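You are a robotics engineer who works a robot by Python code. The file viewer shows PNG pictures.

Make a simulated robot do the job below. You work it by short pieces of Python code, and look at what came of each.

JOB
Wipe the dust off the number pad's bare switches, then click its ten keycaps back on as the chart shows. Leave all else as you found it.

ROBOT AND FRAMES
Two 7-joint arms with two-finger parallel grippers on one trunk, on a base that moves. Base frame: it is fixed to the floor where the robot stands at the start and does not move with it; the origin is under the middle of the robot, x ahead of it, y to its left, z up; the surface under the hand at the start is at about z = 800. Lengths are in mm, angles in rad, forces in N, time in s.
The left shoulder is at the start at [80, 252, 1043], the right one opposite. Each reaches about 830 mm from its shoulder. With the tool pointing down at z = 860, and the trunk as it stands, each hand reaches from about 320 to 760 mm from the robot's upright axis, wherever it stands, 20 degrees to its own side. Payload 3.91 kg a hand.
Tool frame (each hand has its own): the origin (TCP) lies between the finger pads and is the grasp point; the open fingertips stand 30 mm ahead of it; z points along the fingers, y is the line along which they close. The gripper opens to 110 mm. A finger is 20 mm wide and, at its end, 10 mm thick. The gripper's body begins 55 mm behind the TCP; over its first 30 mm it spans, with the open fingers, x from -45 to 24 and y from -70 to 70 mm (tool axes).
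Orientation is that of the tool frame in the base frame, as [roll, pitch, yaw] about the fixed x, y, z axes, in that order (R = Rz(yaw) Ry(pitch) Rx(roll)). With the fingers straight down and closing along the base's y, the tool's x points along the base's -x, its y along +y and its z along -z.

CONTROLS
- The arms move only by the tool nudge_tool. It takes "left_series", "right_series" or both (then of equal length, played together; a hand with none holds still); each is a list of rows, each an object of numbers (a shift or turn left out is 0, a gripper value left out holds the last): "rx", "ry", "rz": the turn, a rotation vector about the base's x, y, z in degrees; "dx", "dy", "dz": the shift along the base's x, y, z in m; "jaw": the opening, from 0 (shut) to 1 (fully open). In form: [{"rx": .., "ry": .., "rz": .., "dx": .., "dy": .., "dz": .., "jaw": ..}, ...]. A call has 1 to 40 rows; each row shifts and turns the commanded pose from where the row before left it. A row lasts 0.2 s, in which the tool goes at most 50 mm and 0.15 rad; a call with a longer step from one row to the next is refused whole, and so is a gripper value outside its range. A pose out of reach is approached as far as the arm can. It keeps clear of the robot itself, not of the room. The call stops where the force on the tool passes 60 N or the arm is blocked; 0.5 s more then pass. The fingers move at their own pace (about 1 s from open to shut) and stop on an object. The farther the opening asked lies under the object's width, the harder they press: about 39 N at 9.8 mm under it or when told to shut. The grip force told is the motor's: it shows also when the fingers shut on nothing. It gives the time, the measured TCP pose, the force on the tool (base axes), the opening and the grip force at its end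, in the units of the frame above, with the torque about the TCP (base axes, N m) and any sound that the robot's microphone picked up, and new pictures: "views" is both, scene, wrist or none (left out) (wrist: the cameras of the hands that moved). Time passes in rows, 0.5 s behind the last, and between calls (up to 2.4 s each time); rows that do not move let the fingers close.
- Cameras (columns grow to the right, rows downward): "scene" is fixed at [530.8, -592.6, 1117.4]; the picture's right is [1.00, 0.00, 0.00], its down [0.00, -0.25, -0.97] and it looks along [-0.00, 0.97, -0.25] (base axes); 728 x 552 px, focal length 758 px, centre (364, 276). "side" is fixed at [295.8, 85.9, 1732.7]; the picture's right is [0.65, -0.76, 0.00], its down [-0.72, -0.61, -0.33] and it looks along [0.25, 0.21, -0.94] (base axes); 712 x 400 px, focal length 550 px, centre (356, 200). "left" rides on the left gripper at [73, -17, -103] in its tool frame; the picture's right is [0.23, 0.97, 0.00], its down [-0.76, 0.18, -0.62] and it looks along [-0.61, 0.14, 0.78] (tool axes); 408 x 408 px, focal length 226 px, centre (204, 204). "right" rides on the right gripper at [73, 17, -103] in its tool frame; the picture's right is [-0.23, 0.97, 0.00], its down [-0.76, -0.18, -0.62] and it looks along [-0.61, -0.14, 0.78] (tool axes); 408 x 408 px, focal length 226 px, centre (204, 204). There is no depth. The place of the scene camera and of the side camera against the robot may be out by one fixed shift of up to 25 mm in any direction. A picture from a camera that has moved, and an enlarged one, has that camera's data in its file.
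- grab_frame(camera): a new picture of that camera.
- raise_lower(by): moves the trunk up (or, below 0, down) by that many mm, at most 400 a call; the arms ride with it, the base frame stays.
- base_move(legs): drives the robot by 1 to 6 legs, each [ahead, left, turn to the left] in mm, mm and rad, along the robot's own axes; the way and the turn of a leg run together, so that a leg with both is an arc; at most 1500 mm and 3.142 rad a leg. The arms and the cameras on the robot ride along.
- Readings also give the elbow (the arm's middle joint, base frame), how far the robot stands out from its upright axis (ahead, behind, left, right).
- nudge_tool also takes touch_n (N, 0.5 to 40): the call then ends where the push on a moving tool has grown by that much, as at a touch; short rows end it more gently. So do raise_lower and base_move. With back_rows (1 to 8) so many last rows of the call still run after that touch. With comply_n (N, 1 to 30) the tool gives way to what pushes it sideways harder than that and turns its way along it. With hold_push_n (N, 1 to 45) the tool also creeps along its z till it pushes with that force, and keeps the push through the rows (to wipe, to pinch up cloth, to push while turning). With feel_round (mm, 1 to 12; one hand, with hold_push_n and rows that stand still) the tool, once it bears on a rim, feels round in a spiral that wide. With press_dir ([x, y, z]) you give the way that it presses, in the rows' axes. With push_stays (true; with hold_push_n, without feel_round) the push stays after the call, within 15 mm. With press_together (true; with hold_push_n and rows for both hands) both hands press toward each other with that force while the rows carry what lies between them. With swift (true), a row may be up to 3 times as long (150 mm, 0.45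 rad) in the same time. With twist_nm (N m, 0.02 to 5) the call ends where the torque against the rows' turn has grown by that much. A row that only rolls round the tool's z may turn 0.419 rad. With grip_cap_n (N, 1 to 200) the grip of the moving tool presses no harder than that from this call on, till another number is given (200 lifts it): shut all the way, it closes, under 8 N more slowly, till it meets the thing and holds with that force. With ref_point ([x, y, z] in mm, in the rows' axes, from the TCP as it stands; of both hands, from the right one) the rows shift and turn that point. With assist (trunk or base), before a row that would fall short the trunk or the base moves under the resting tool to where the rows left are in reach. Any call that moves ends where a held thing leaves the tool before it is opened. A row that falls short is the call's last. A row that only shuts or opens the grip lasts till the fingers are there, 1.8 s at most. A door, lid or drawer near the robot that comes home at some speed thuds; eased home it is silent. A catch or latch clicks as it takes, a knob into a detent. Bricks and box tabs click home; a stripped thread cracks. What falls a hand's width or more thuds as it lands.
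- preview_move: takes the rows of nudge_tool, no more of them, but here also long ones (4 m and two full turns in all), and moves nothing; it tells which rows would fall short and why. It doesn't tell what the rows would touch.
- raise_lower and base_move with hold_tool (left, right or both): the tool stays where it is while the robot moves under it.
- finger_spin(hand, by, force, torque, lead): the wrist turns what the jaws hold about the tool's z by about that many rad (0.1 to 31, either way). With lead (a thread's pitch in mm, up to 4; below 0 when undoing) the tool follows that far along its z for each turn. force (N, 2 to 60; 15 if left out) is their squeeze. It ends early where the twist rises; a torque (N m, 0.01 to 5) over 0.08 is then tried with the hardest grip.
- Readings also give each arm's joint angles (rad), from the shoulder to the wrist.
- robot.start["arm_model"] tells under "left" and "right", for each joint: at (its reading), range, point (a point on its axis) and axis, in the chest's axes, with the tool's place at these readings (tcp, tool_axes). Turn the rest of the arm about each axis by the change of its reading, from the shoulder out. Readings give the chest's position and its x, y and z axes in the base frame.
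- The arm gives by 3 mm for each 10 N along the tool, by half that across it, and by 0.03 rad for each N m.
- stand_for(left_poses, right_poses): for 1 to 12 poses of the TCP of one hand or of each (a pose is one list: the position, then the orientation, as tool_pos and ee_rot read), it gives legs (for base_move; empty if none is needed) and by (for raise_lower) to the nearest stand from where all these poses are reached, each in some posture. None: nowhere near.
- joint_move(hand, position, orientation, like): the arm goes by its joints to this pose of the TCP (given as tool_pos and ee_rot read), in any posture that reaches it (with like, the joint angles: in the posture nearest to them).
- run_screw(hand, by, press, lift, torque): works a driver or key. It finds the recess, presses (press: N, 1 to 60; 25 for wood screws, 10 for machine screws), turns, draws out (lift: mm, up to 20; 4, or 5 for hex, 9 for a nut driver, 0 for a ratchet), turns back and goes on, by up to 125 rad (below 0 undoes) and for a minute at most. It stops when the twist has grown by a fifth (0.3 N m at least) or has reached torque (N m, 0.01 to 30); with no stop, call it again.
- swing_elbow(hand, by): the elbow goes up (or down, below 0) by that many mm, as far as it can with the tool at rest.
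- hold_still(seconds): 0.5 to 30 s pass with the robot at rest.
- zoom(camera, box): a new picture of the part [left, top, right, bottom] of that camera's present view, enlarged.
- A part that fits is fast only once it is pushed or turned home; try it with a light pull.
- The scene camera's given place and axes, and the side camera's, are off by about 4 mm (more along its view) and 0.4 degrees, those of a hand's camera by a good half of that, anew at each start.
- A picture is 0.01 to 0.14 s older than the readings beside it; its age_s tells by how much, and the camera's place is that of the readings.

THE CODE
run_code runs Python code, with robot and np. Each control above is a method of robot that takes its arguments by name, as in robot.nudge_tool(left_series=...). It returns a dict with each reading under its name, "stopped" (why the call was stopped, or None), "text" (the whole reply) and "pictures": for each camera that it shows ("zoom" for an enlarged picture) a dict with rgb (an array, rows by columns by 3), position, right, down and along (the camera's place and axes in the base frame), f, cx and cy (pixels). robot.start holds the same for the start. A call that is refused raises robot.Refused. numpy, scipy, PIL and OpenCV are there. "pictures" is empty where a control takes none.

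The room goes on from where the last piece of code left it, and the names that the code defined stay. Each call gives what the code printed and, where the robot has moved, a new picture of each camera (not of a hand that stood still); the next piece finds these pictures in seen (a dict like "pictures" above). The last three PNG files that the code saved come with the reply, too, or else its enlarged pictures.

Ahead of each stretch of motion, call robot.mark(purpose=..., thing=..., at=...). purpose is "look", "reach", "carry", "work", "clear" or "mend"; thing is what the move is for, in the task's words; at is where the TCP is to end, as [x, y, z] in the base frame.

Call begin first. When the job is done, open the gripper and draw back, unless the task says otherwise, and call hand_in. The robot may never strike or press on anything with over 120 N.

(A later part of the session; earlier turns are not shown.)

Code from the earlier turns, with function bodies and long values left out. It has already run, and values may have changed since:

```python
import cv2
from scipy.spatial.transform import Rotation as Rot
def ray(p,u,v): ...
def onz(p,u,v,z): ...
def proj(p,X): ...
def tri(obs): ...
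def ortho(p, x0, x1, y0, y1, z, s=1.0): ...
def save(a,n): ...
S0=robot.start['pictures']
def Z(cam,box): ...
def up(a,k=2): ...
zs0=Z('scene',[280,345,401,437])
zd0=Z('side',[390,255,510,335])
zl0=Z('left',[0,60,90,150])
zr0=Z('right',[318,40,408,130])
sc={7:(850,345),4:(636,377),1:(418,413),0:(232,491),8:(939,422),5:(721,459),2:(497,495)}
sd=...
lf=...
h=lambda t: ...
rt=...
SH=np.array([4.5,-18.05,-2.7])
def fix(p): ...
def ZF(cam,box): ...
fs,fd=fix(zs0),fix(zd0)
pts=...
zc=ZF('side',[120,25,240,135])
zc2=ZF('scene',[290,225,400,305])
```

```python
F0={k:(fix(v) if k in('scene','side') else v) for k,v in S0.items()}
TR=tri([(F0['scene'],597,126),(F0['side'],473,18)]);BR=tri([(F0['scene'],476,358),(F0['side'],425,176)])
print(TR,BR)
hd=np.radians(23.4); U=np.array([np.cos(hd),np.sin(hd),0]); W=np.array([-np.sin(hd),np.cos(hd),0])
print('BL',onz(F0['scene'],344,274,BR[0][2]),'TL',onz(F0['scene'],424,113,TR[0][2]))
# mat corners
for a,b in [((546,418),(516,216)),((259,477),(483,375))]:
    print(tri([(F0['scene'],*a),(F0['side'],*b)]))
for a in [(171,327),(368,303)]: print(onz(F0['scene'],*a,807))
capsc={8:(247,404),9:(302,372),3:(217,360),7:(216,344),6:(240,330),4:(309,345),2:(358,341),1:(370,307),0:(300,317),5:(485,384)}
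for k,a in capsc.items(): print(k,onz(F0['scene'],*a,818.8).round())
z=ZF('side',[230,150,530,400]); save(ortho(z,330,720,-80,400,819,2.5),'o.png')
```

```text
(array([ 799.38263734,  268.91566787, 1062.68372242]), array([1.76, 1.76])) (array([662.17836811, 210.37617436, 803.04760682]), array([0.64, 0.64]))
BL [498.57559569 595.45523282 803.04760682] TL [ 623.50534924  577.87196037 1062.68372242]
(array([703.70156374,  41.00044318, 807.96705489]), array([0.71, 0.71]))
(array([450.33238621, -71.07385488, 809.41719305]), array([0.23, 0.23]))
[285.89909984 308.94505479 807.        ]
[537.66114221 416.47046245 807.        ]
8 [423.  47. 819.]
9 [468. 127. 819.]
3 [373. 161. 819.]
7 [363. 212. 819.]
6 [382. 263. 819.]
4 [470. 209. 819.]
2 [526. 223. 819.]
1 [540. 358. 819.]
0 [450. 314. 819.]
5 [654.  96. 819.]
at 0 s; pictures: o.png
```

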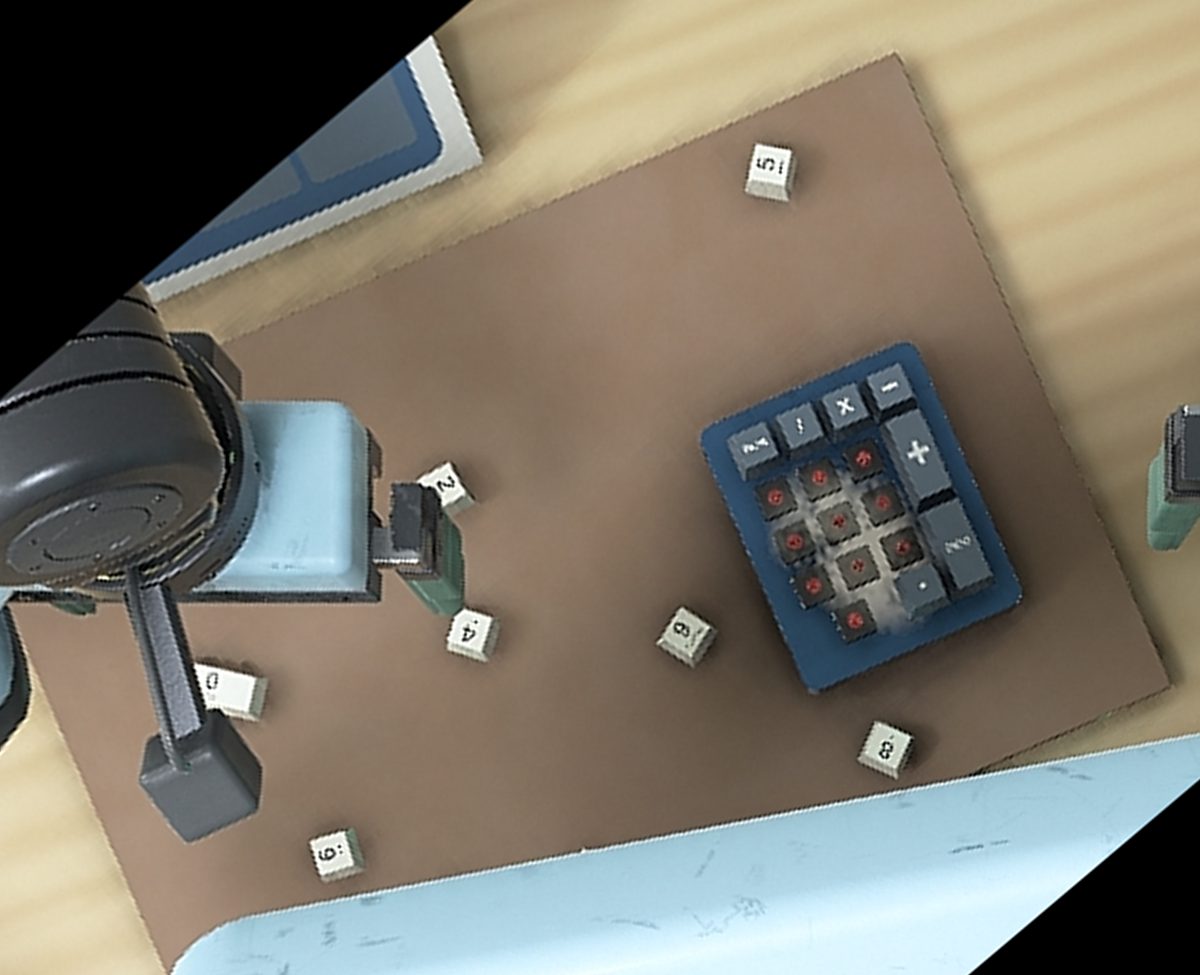

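```python
sl=TR[0]-BR[0]; n=np.cross(sl,W); n/=np.linalg.norm(n)
for uv in [(450,10),(452,100),(458,260)]:
    o,d=ray(zc,*uv); X=o+d*((BR[0]-o)@n)/(d@n); print(X.round(),(X@U).round(),(X@W).round())
last=dict(robot.start)
def uw(u,w,z): return U*u+W*w+np.array([0,0,z])
R0=np.diag([-1.,1,-1])
def Ryaw(deg): return Rot.from_euler('z',deg,degrees=True).as_matrix()@R0
def pose(hand,r=None):
    r=r or last
    return np.array(r[hand+'_tool_pos'],float),Rot.from_euler('xyz',r[hand+'_ee_rot']).as_matrix()
def yawof(R): return np.degrees(np.arctan2(-R[0,1],R[1,1]))
def mkrows(P,Rs,jaws=None):
    rows=[]
    for i in range(1,len(P)):
        d=(P[i]-P[i-1])/1000; rv=Rot.from_matrix(Rs[i]@Rs[i-1].T).as_rotvec(degrees=True)
        row=dict(dx=float(d[0]),dy=float(d[1]),dz=float(d[2]),rx=float(rv[0]),ry=float(rv[1]),rz=float(rv[2]))
        if jaws is not None and jaws[i] is not None: row['jaw']=float(jaws[i])
        rows.append(row)
    return rows
def plan(hand,wps,dyaw=None,jaw=None,step=42,rstep=7.8,blend=25,turn=(0,1),jawat=0,Rgoal=None):
    """rounded polyline through wps; dyaw: turn about the upright (deg), levels the tool too"""
    p0,Rc=pose(hand)
    pts=[p0]+[np.array(w,float) for w in wps]
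    den=[pts[0]]
    for i in range(1,len(pts)-1):
        a,b,c=pts[i-1],pts[i],pts[i+1]
        la,lc=np.linalg.norm(b-a),np.linalg.norm(c-b)
        A=b+(a-b)/la*min(blend,la*0.5);C=b+(c-b)/lc*min(blend,lc*0.5)
        for t in np.linspace(0,1,12): den.append((1-t)**2*A+2*t*(1-t)*b+t*t*C)
    den.append(pts[-1]);den=np.array(den)
    s=np.r_[0,np.cumsum(np.linalg.norm(np.diff(den,axis=0),axis=1))];L=s[-1]
    if Rgoal is None:
        if dyaw is None: Rg=Rc;dy=0
        else: dy=dyaw;Rg=Ryaw(yawof(Rc)+dy)
    else: Rg=Rgoal;dy=dyaw or 0
    Rz=lambda a:Rot.from_euler('z',a,degrees=True).as_matrix()
    rest=Rot.from_matrix(Rg@(Rz(dy)@Rc).T).as_rotvec()
    for N in range(1,200):
        v=np.minimum(1,np.minimum(np.arange(N)+0.8,N-np.arange(N)-0.2)/2.0)
        t=np.r_[0,np.cumsum(v)]/v.sum()
        P=np.stack([np.interp(t*L,s,den[:,k]) for k in range(3)],1)
        q=np.clip((t-turn[0])/(turn[1]-turn[0]),0,1)
        if np.max(np.diff(t))*L<=step and np.max(np.diff(q))*np.hypot(abs(dy),np.degrees(np.linalg.norm(rest)))<=rstep: break
    Rs=[Rot.from_rotvec(rest*a).as_matrix()@Rz(dy*a)@Rc for a in q]
    jaws=None if jaw is None else [jaw/110 if a>=jawat else None for a in t]
    return mkrows(P,Rs,jaws)
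def rep(r,hand):
    p,R=pose(hand,r)
    print(hand,'t',r['clock'],'pos',p,'yaw %.2f'%yawof(R),'z-axis',R[:,2].round(3),'F',r[hand+'_ft_force'],'w',r[hand+'_gripper_width'],'g',r[hand+'_gripper_force'],'j',r[hand+'_joint angles'],'stopped',r['stopped'])
    ex=[l for l in r['text'].split('\n') if not l.startswith(('left_','right_','clock','trunk travel','robot x','stands out','chest'))]
    print('   ',' | '.join(ex))
def run(hand,rows,**kw):
    global last
    r=robot.nudge_tool(**{hand+'_series':rows},**kw)
    last={**last,**r}; rep(r,hand); return r
def mark(p,t,at): robot.mark(purpose=p,thing=t,at=[float(round(a,1)) for a in at])
rows=plan('left',[uw(690,400,990),uw(735,420,930)],dyaw=-66.6,jaw=90)
print(len(rows)); print(robot.preview_move(left_series=rows+[dict(dz=-0.1)])['text'])
```

```text
[577. 630. 957.] 780.0 349.0
[556. 622. 917.] 757.0 350.0
[515. 605. 841.] 713.0 350.0
13
every row is in reach
at 0 s; pictures: scene, side
```

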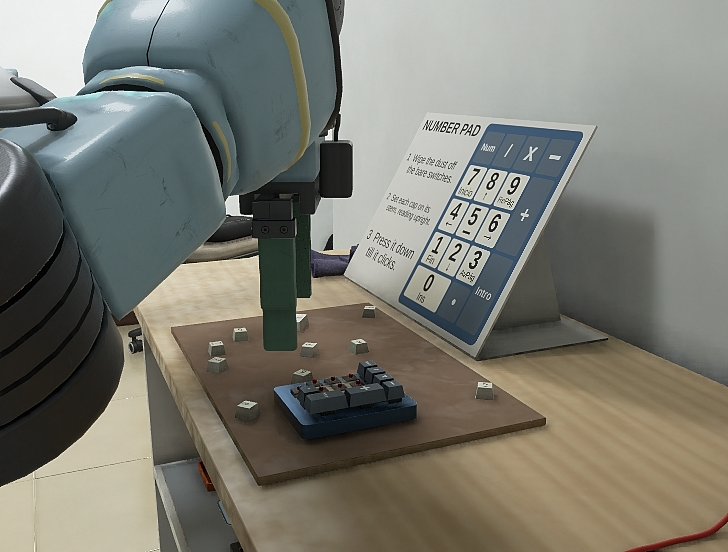

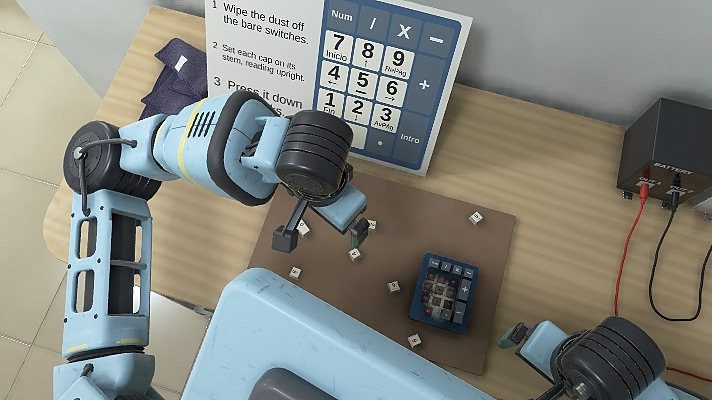

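```python
cap0={k:onz(F0['scene'],*a,818.8) for k,a in capsc.items()}
def zoomat(cam,P,X,half):
    uv=proj(P,X); H,Wd=P['rgb'].shape[:2]
    hx=half; hy=half*H/Wd
    cx=np.clip(uv[0],hx,Wd-hx); cy=np.clip(uv[1],hy,H-hy)
    z=Z(cam,[cx-hx,cy-hy,cx+hx,cy+hy])
    return fix(z) if cam in('scene','side') else z
ref_l={k:zoomat('left',S0['left'],cap0[k],34) for k in (0,1,2,4,6,8,9)}
ref_fl=[Z('left',[60,120,128,188]),Z('left',[260,160,328,228])]
ref_pose=pose('left')
tgt=uw(728,424,930)
mark('reach','cloth',tgt)
r=run('left',plan('left',[uw(680,405,990),tgt],dyaw=-66.6,jaw=90,blend=60))
```

```text
left t 3.4 pos [498.8 679.6 929.2] yaw -66.73 z-axis [-0.001 -0.004 -1.   ] F [-0.6, -0.2, -0.1] w 89.9 g 0.0 j [2.231, 1.21, -1.395, 0.888, 1.435, -1.782, -1.497] stopped None
    left joints allow a turn about the tool's z of: [1.396, -4.363]
at 3 s; pictures: scene, left, side, 031_zoom.png, 032_zoom.png, 033_zoom.png
```

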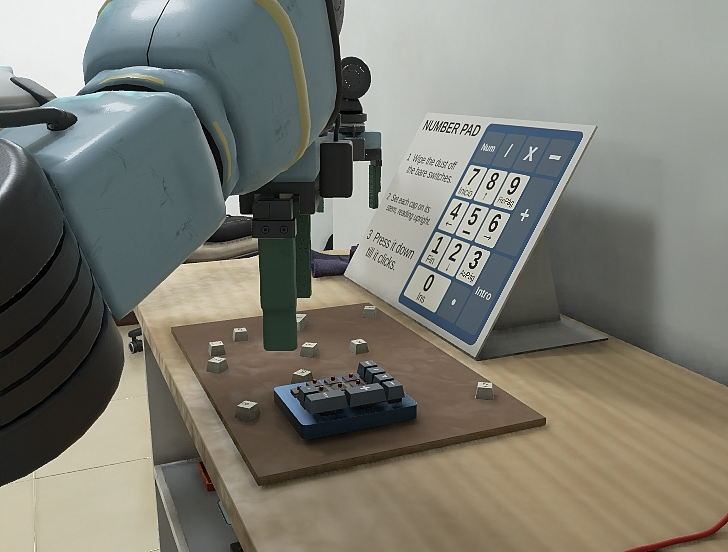

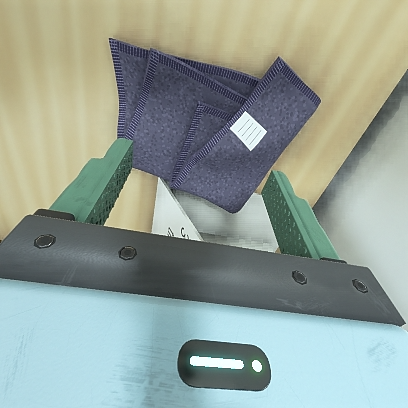

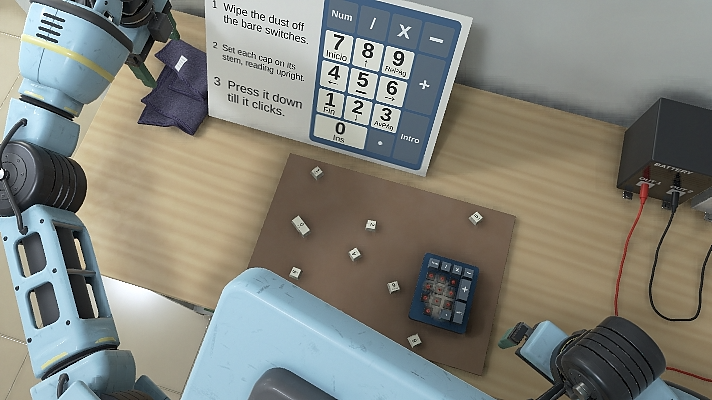

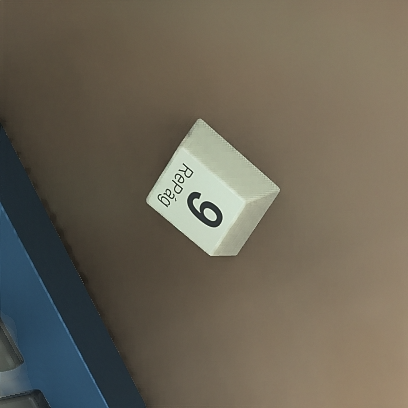

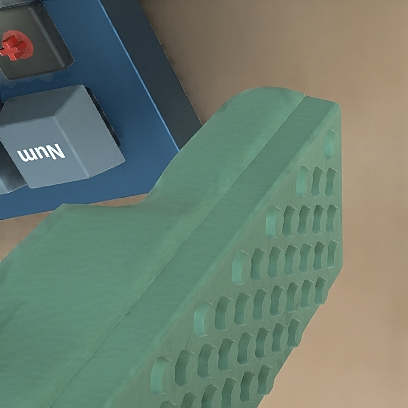

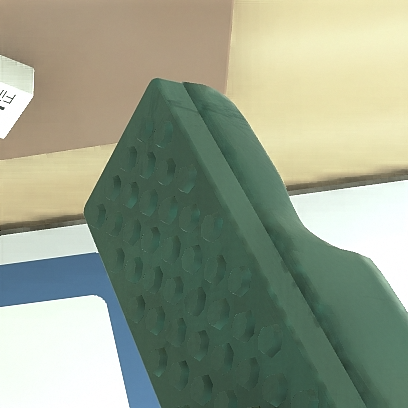

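```python
def orthoUW(p,u0,u1,w0,w1,z,s=3,grid=20):
    us=np.arange(u1,u0,-1/s);ws=np.arange(w1,w0,-1/s)
    Wg,Ug=np.meshgrid(ws,us)
    P=Ug[...,None]*U+Wg[...,None]*W+np.array([0,0,z])
    uv=proj(p,P).astype(np.float32)-0.5
    uv[((P-np.array(p['position']))@np.array(p['along']))<1]=-100
    im=np.ascontiguousarray(cv2.remap(p['rgb'],uv[...,0],uv[...,1],cv2.INTER_CUBIC))
    if grid:
        for u in np.arange(np.ceil(u0/grid)*grid,u1,grid):
            cv2.putText(im,str(int(u)),(2,int((u1-u)*s)+4),0,0.4,(255,0,0),1)
            for w in np.arange(np.ceil(w0/grid)*grid,w1,grid):
                cv2.drawMarker(im,(int((w1-w)*s),int((u1-u)*s)),(255,255,0),0,5,1)
        for w in np.arange(np.ceil(w0/grid)*grid,w1,grid): cv2.putText(im,str(int(w)),(int((w1-w)*s)-12,12),0,0.4,(255,0,0),1)
    return im
zcl=Z('left',[90,10,340,260]); save(up(zcl['rgb']),'a.png')
zcs=ZF('side',[100,25,300,145]); cloth0=zcs
save(np.hstack([orthoUW(zcl,600,870,320,540,815),orthoUW(zcs,600,870,320,540,815)]),'b.png')
save(up(zcs['rgb']),'c.png')
```

```text
at 3 s; pictures: a.png, b.png, c.png
```

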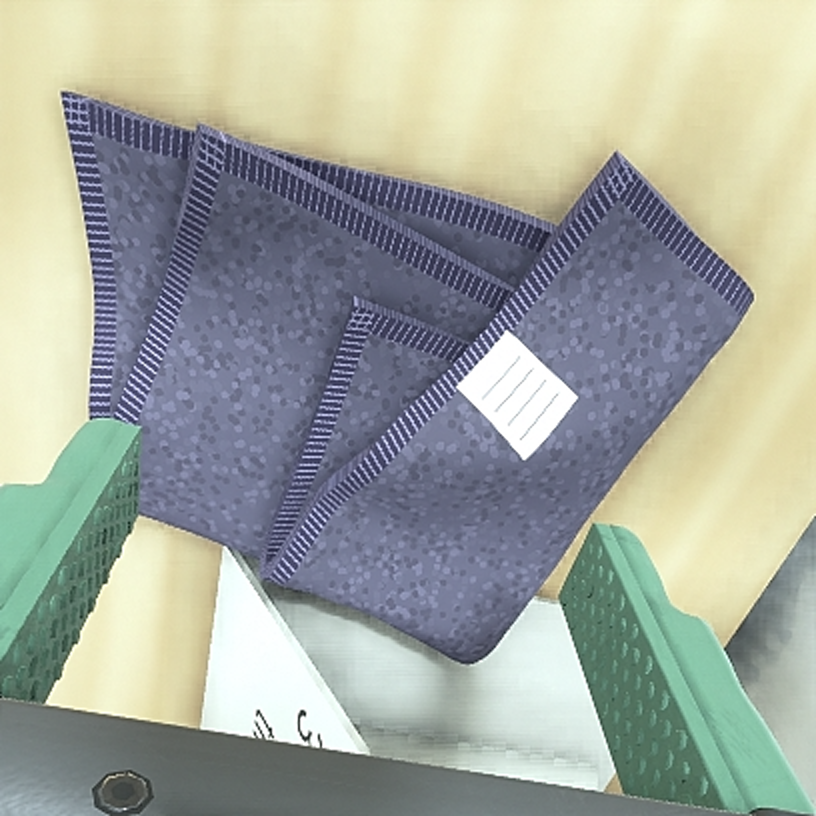

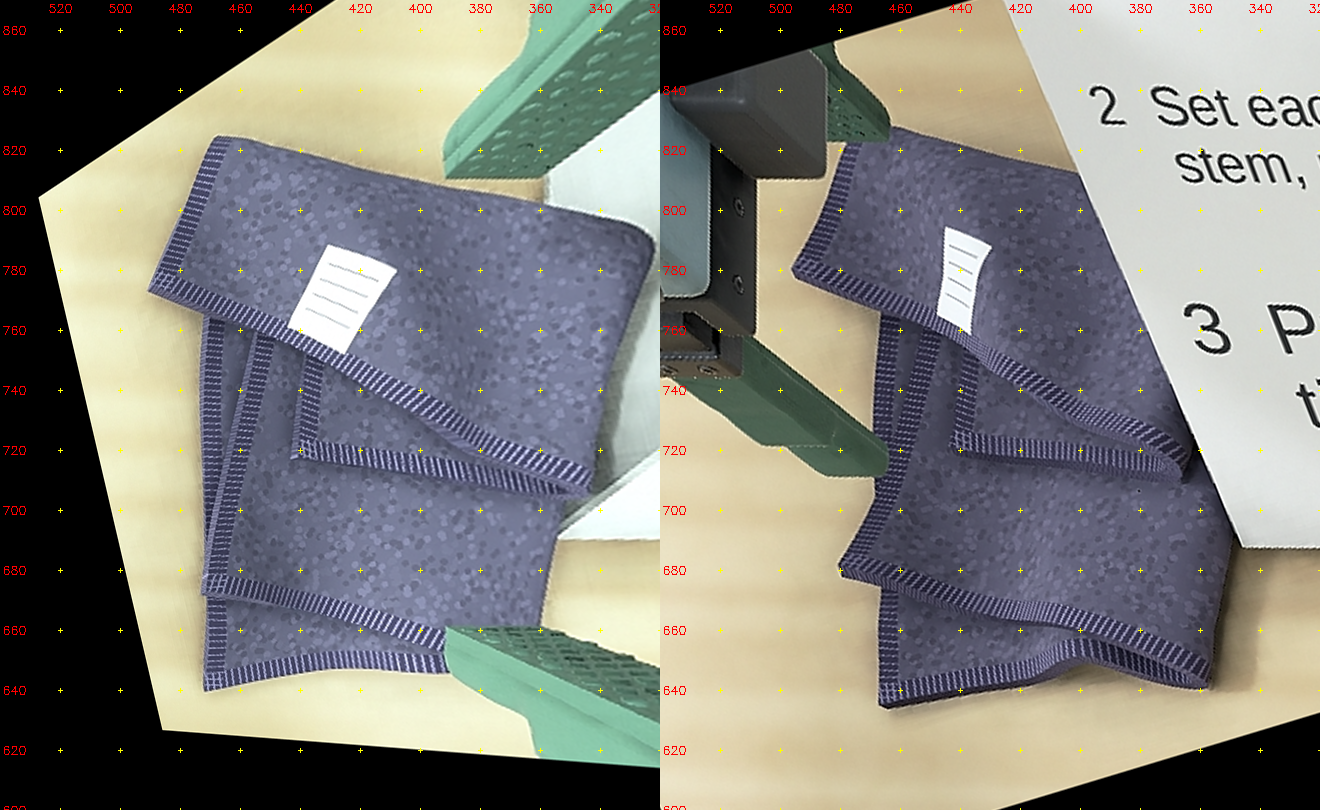

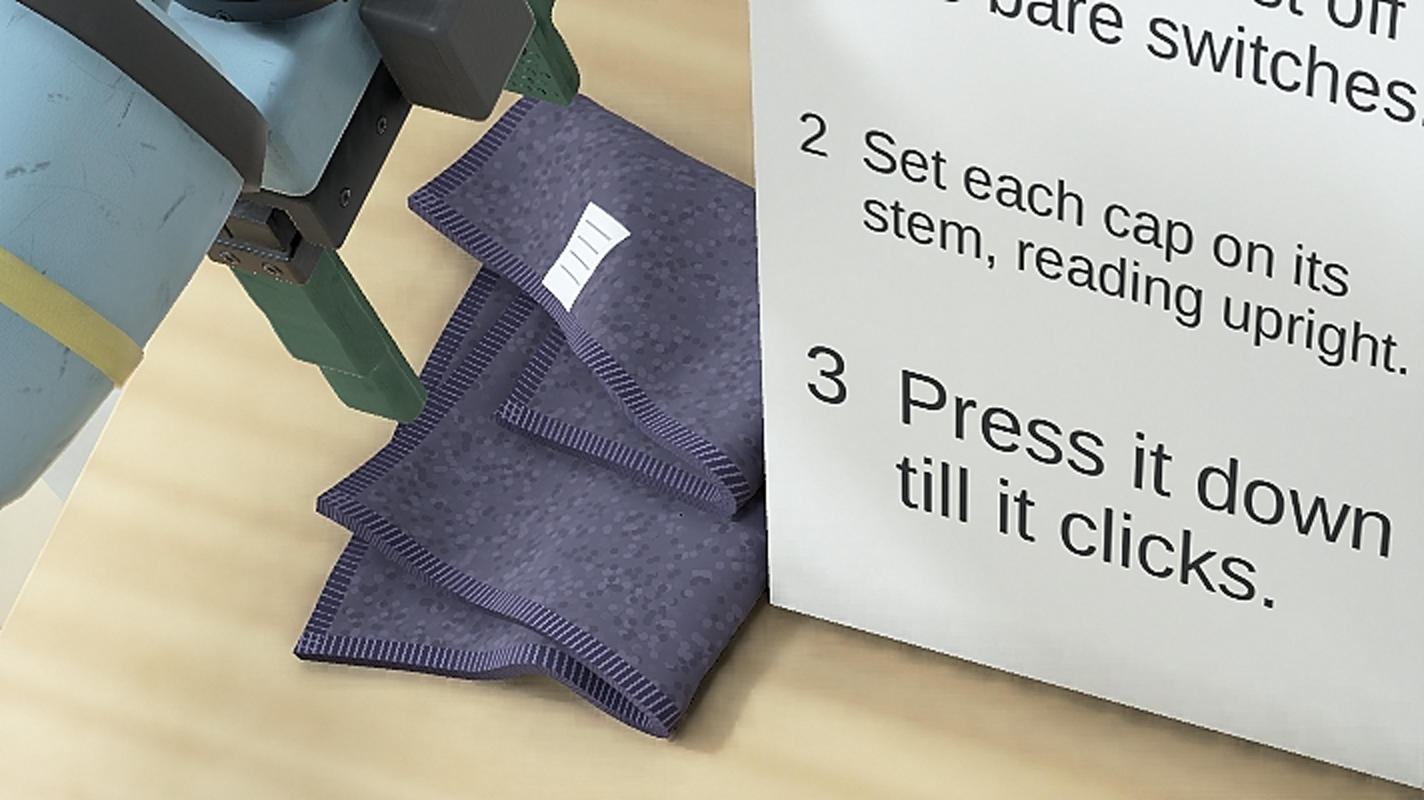

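```python
tgt=uw(735,416,848)
mark('reach','cloth',uw(735,416,838))
r=run('left',plan('left',[tgt],dyaw=0.1,step=25))
r=run('left',[{}]*7,hold_push_n=8)
z=Z('left',[60,20,360,320]); save(up(z['rgb']),'a.png')
```

```text
left t 4.9 pos [509.5 672.8 848.3] yaw -66.61 z-axis [-0.002 -0.002 -1.   ] F [0.9, 0.7, 0.1] w 89.9 g 0.0 j [2.033, 1.204, -1.386, 0.904, 1.494, -1.604, -1.466] stopped None
    left joints allow a turn about the tool's z of: [1.396, -4.363]
left t 6.8 pos [510.2 672.6 840.3] yaw -66.61 z-axis [ 0.01   0.006 -1.   ] F [-1.8, -0.6, 6.4] w 89.8 g 0.0 j [2.009, 1.211, -1.382, 0.92, 1.496, -1.573, -1.459] stopped None
    left joints allow a turn about the tool's z of: [1.396, -4.363]
at 7 s; pictures: scene, left, side, a.png
```

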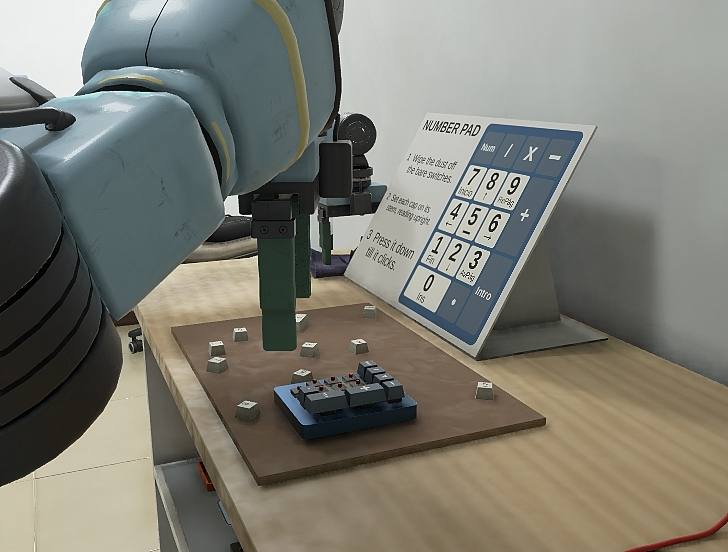

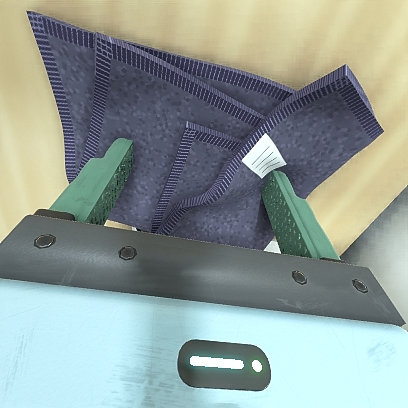

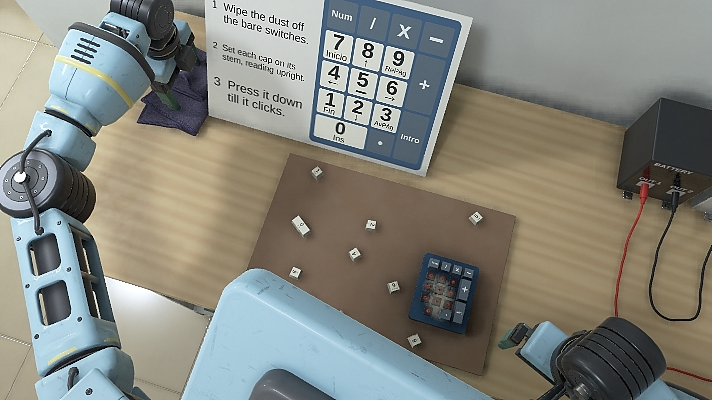

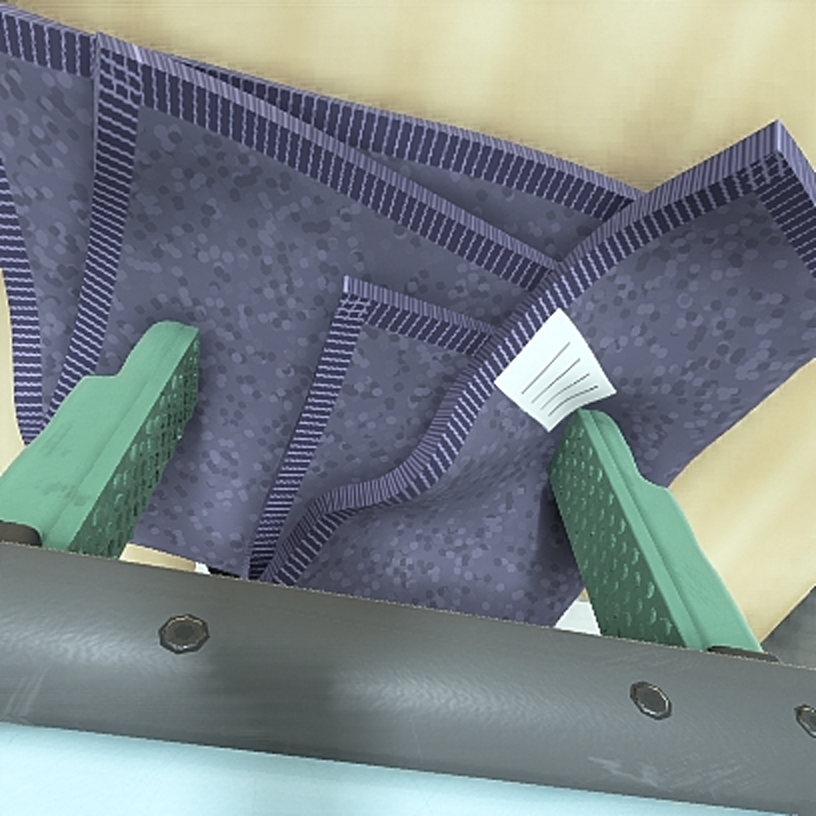

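```python
def rw(deg,**k): return dict(rx=float(W[0]*deg),ry=float(W[1]*deg),**k)
rows=[rw(-1.8,dz=-0.0016),rw(-1.8,dz=-0.0016),rw(-0.4,jaw=0.65),rw(-0.8,jaw=0.5),rw(-1.2,jaw=0.35),rw(-1.4,jaw=0.2),dict(jaw=0),{},{}]
r=run('left',rows,hold_push_n=10,ref_point=[0,0,-30])
z=Z('left',[40,0,360,320]); save(up(z['rgb']),'a.png')
z=Z('side',[100,25,300,145]); save(up(z['rgb']),'b.png')
```

```text
left t 9.6 pos [507.7 670.9 838.3] yaw -66.18 z-axis [ 0.128  0.052 -0.99 ] F [0.8, 0.0, 10.7] w 12.9 g 38.9 j [1.958, 1.321, -1.36, 1.114, 1.494, -1.436, -1.367] stopped None
    left joints allow a turn about the tool's z of: [1.571, -4.363]
at 10 s; pictures: scene, left, side, a.png, b.png
```

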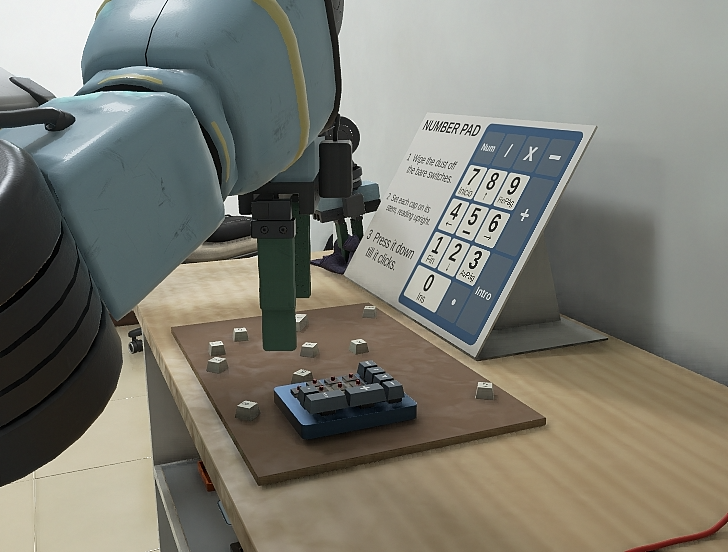

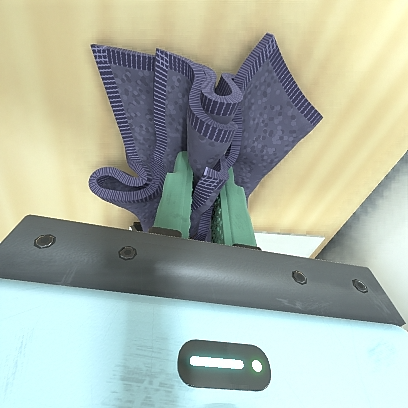

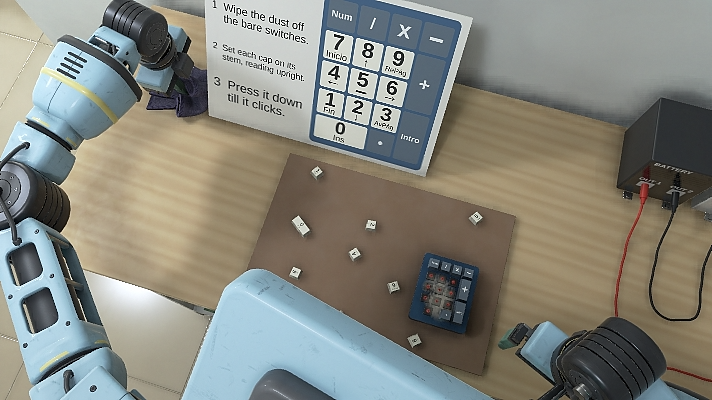

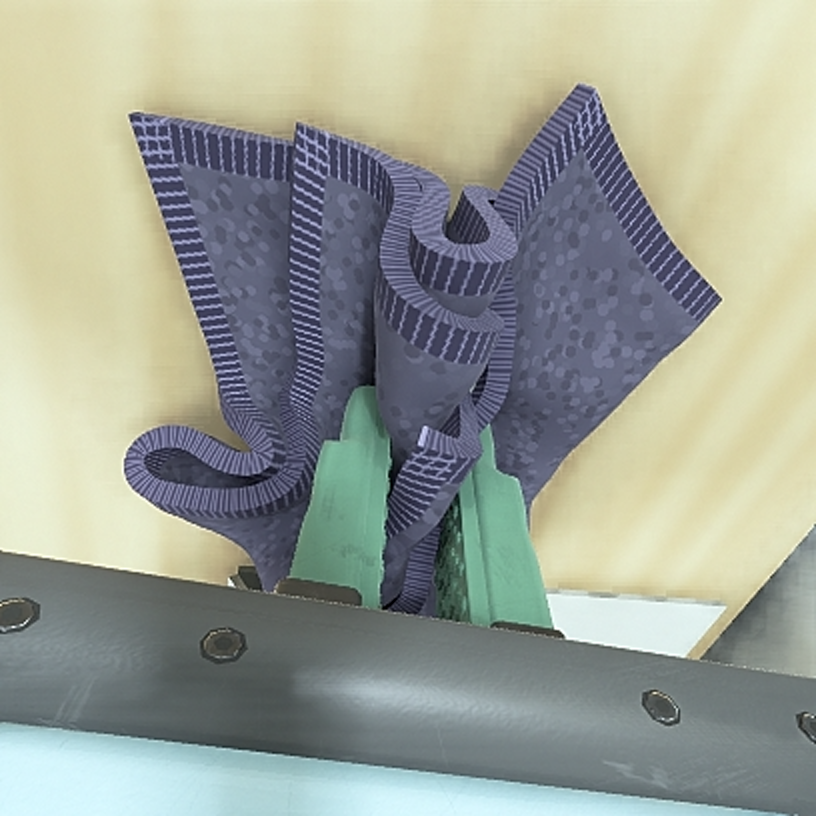

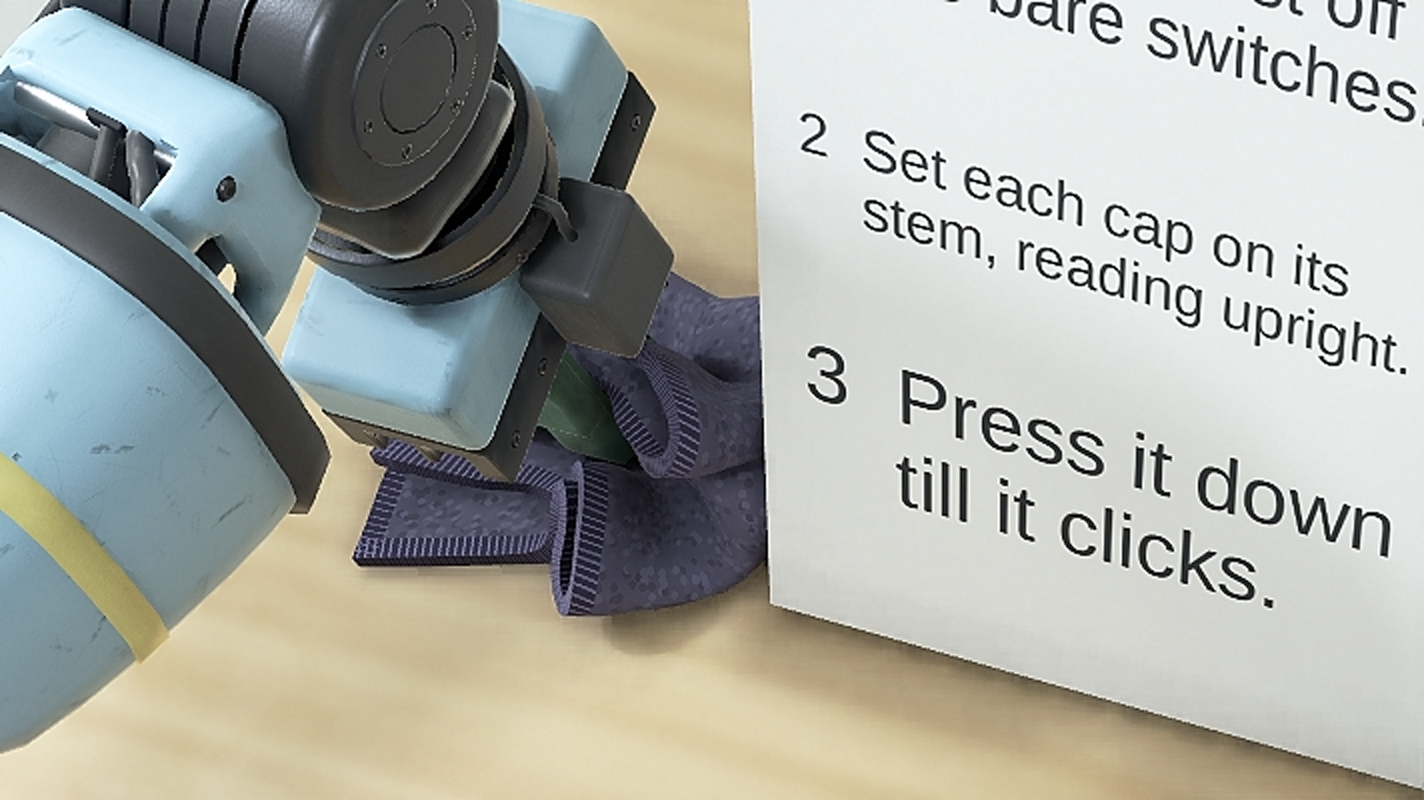

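```python
tgt=uw(600,235,980)
mark('carry','cloth',tgt)
r=run('left',plan('left',[uw(725,445,910),uw(620,400,975),tgt],dyaw=30,blend=50))
P=fix(robot.grab_frame(camera='scene')['pictures']['scene'])
z=zoomat('scene',P,tgt-[0,0,40],90); save(z['rgb'],'a.png')
```

```text
left t 11.9 pos [454.8 453.5 976.5] yaw -36.93 z-axis [-0.005  0.    -1.   ] F [-0.6, 0.1, 0.3] w 12.8 g 36.2 j [2.199, 1.316, -1.25, 1.801, 1.674, -1.927, -0.136] stopped None
    left joints allow a turn about the tool's z of: [2.793, -3.142]
at 12 s; pictures: scene, left, side, a.png
```

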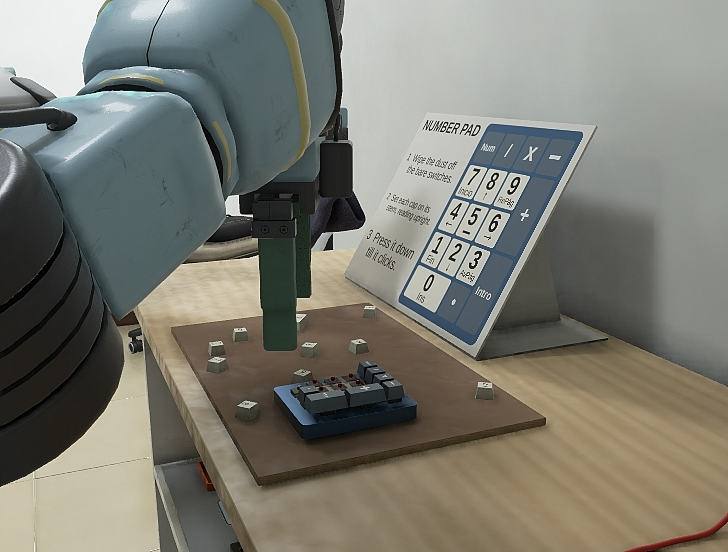

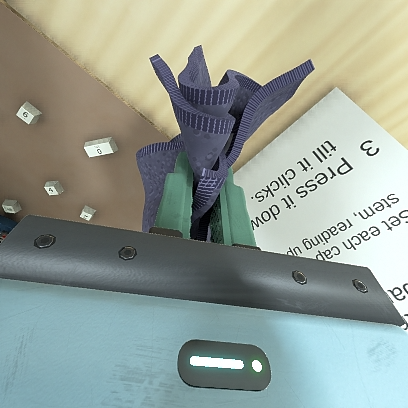

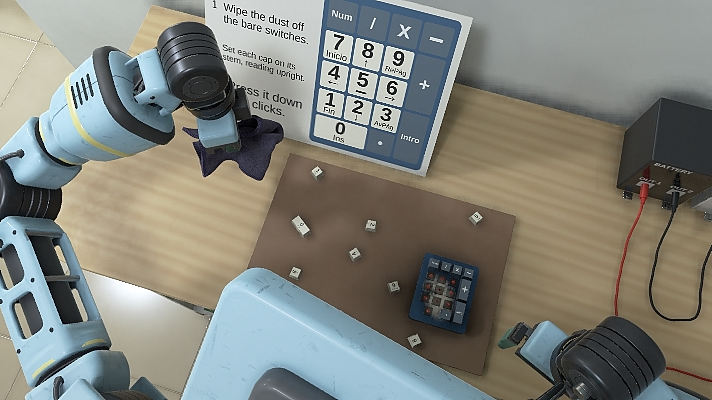

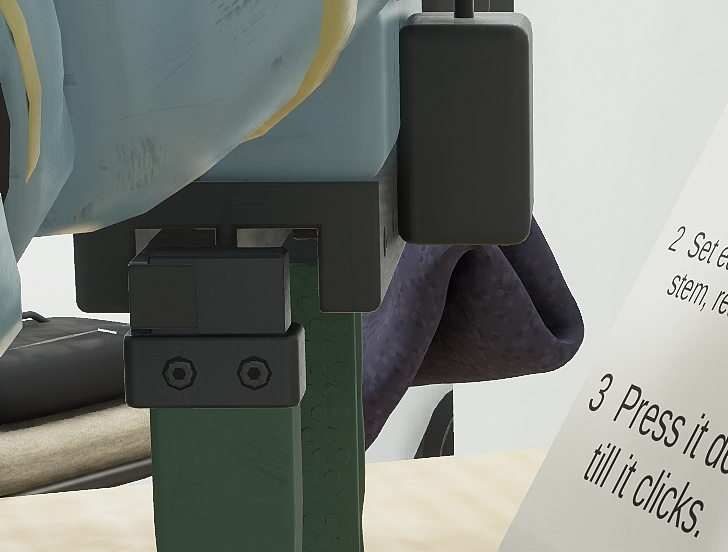

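```python
from scipy.optimize import least_squares
from scipy.spatial import ConvexHull
from scipy import ndimage as ndi
Fs,Fd=F0['scene'],F0['side']
ref_s={k:zoomat('scene',Fs,cap0[k]-[0,0,5],60) for k in cap0}
ref_d={k:zoomat('side',Fd,cap0[k]-[0,0,5],59) for k in cap0 if k not in(3,7)}
def crop(p,X,half,k=3):
    uv=proj(p,X); M=np.array([[k,0,-(uv[0]-half)*k+(k-1)/2],[0,k,-(uv[1]-half)*k+(k-1)/2]],float)
    im=cv2.warpAffine(p['rgb'],M,(int(2*half*k),int(2*half*k)),flags=cv2.INTER_CUBIC)
    q=dict(p);q['rgb']=im;q['f']=p['f']*k;q['cx']=(p['cx']-(uv[0]-half))*k;q['cy']=(p['cy']-(uv[1]-half))*k
    return q
def cropmm(p,X,mm,px=400):
    d=(np.array(X)-p['position'])@p['along']; half=mm*p['f']/d
    q=crop(p,X,half,px/(2*half)+1e-9); return q
ims=[]
for k in (8,9):
    ims.append(np.hstack([cropmm(p[k],cap0[k]-[0,0,5],22,480)['rgb'] for p in (ref_s,ref_d,ref_l)]))
save(np.vstack(ims),'a.png')
```

```text
at 12 s; pictures: a.png
```

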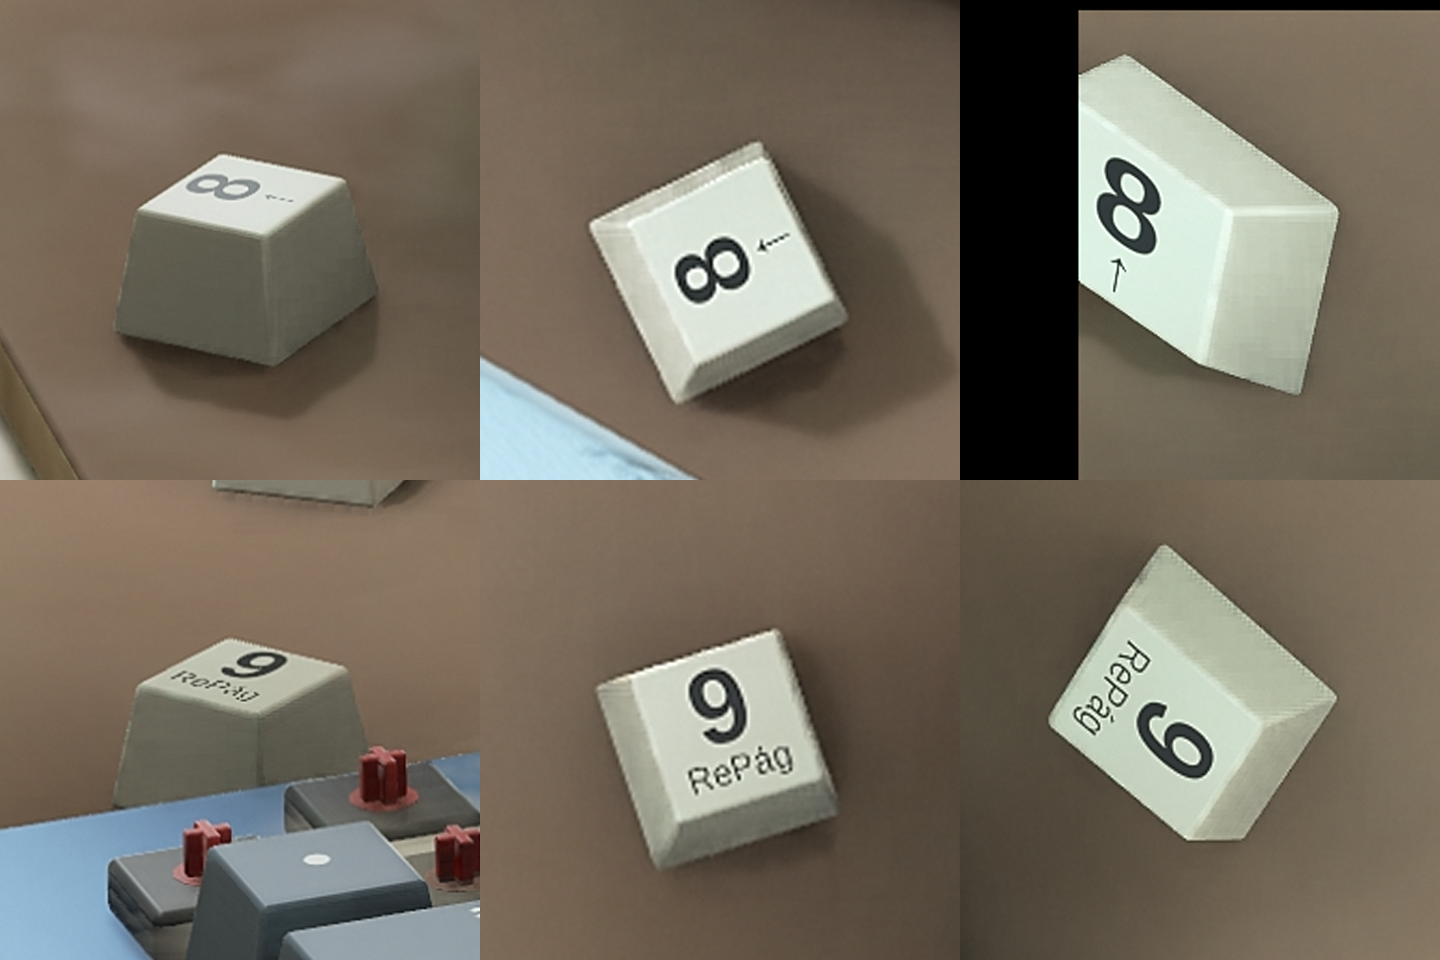

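```python
CN={'NE':(1,-1),'NW':(1,1),'SW':(-1,1),'SE':(-1,-1)}  # cap frame: x = legend up, y = left
def capv(name,a,b,hh,ext=0):
    sx,sy=CN[name[1:]]; s=b if name[0]=='t' else a
    return np.array([sx*s,sy*(s+ext),hh if name[0]=='t' else 0])
def Rcap(q): return Rot.from_euler('z',q[3],degrees=True).as_matrix()@Rot.from_rotvec([q[4],q[5],0],degrees=True).as_matrix()
obs={8:[dict(tNE=(219,153),tNW=(137,208),tSW=(266,237),tSE=(346,178),bNW=(115,331),bSW=(273,366),bSE=(378,292)),
 dict(tNE=(148,222),tSE=(287,157),tSW=(356,298),tNW=(216,366),bNE=(108,222),bSE=(280,140),bSW=(368,318),bNW=(197,405)),
 dict(tNE=(269,211),tSE=(241,364),bNW=(166,54),bNE=(379,208),bSE=(341,395))],
9:[dict(tNW=(228,158),tNE=(347,186),tSE=(259,236),tSW=(136,205),bSW=(113,325)),
 dict(tNW=(153,193),tNE=(297,150),tSE=(346,297),tSW=(200,342),bNW=(115,206),bSW=(178,391),bSE=(360,332)),
 dict(tSW=(169,126),tNW=(304,242),tNE=(229,360),tSE=(88,241),bSW=(204,63),bNW=(378,218),bNE=(281,359))]}
for k,y0 in ((8,155),(9,58)):
    cs=[cropmm(p[k],cap0[k]-[0,0,5],22,480) for p in (ref_s,ref_d,ref_l)]
    def f(q):
        res=[]
        for i,(c,o) in enumerate(zip(cs,obs[k])):
            for nme,uv in o.items():
                res+=list(proj(c,q[:3]+Rcap(q)@capv(nme,*q[6:9]))-uv+q[9+2*i:11+2*i])
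        return np.r_[res,q[9:]*0.1]
    s=least_squares(f,np.r_[cap0[k][:2],808,y0,0,0,9,7,11,np.zeros(6)])
    print(k,s.x.round(2),np.std(s.fun).round(2))
```

```text
8 [ 4.2312e+02  4.5190e+01  8.0864e+02  1.5542e+02 -1.5000e-01 -2.3000e-01
  8.7900e+00  6.9300e+00  1.1630e+01  1.0750e+01  1.1390e+01 -7.8100e+00
  1.1750e+01 -1.1200e+00 -1.1400e+00] 1.37
9 [ 4.6898e+02  1.2601e+02  8.0624e+02  5.7560e+01  6.0000e-02 -6.0000e-02
  8.8800e+00  6.9200e+00  1.1540e+01 -6.9000e-01 -7.3900e+00 -6.9800e+00
  1.1500e+01 -1.5550e+01 -9.8900e+00] 1.64
at 12 s; pictures: none, as the robot has not moved
```

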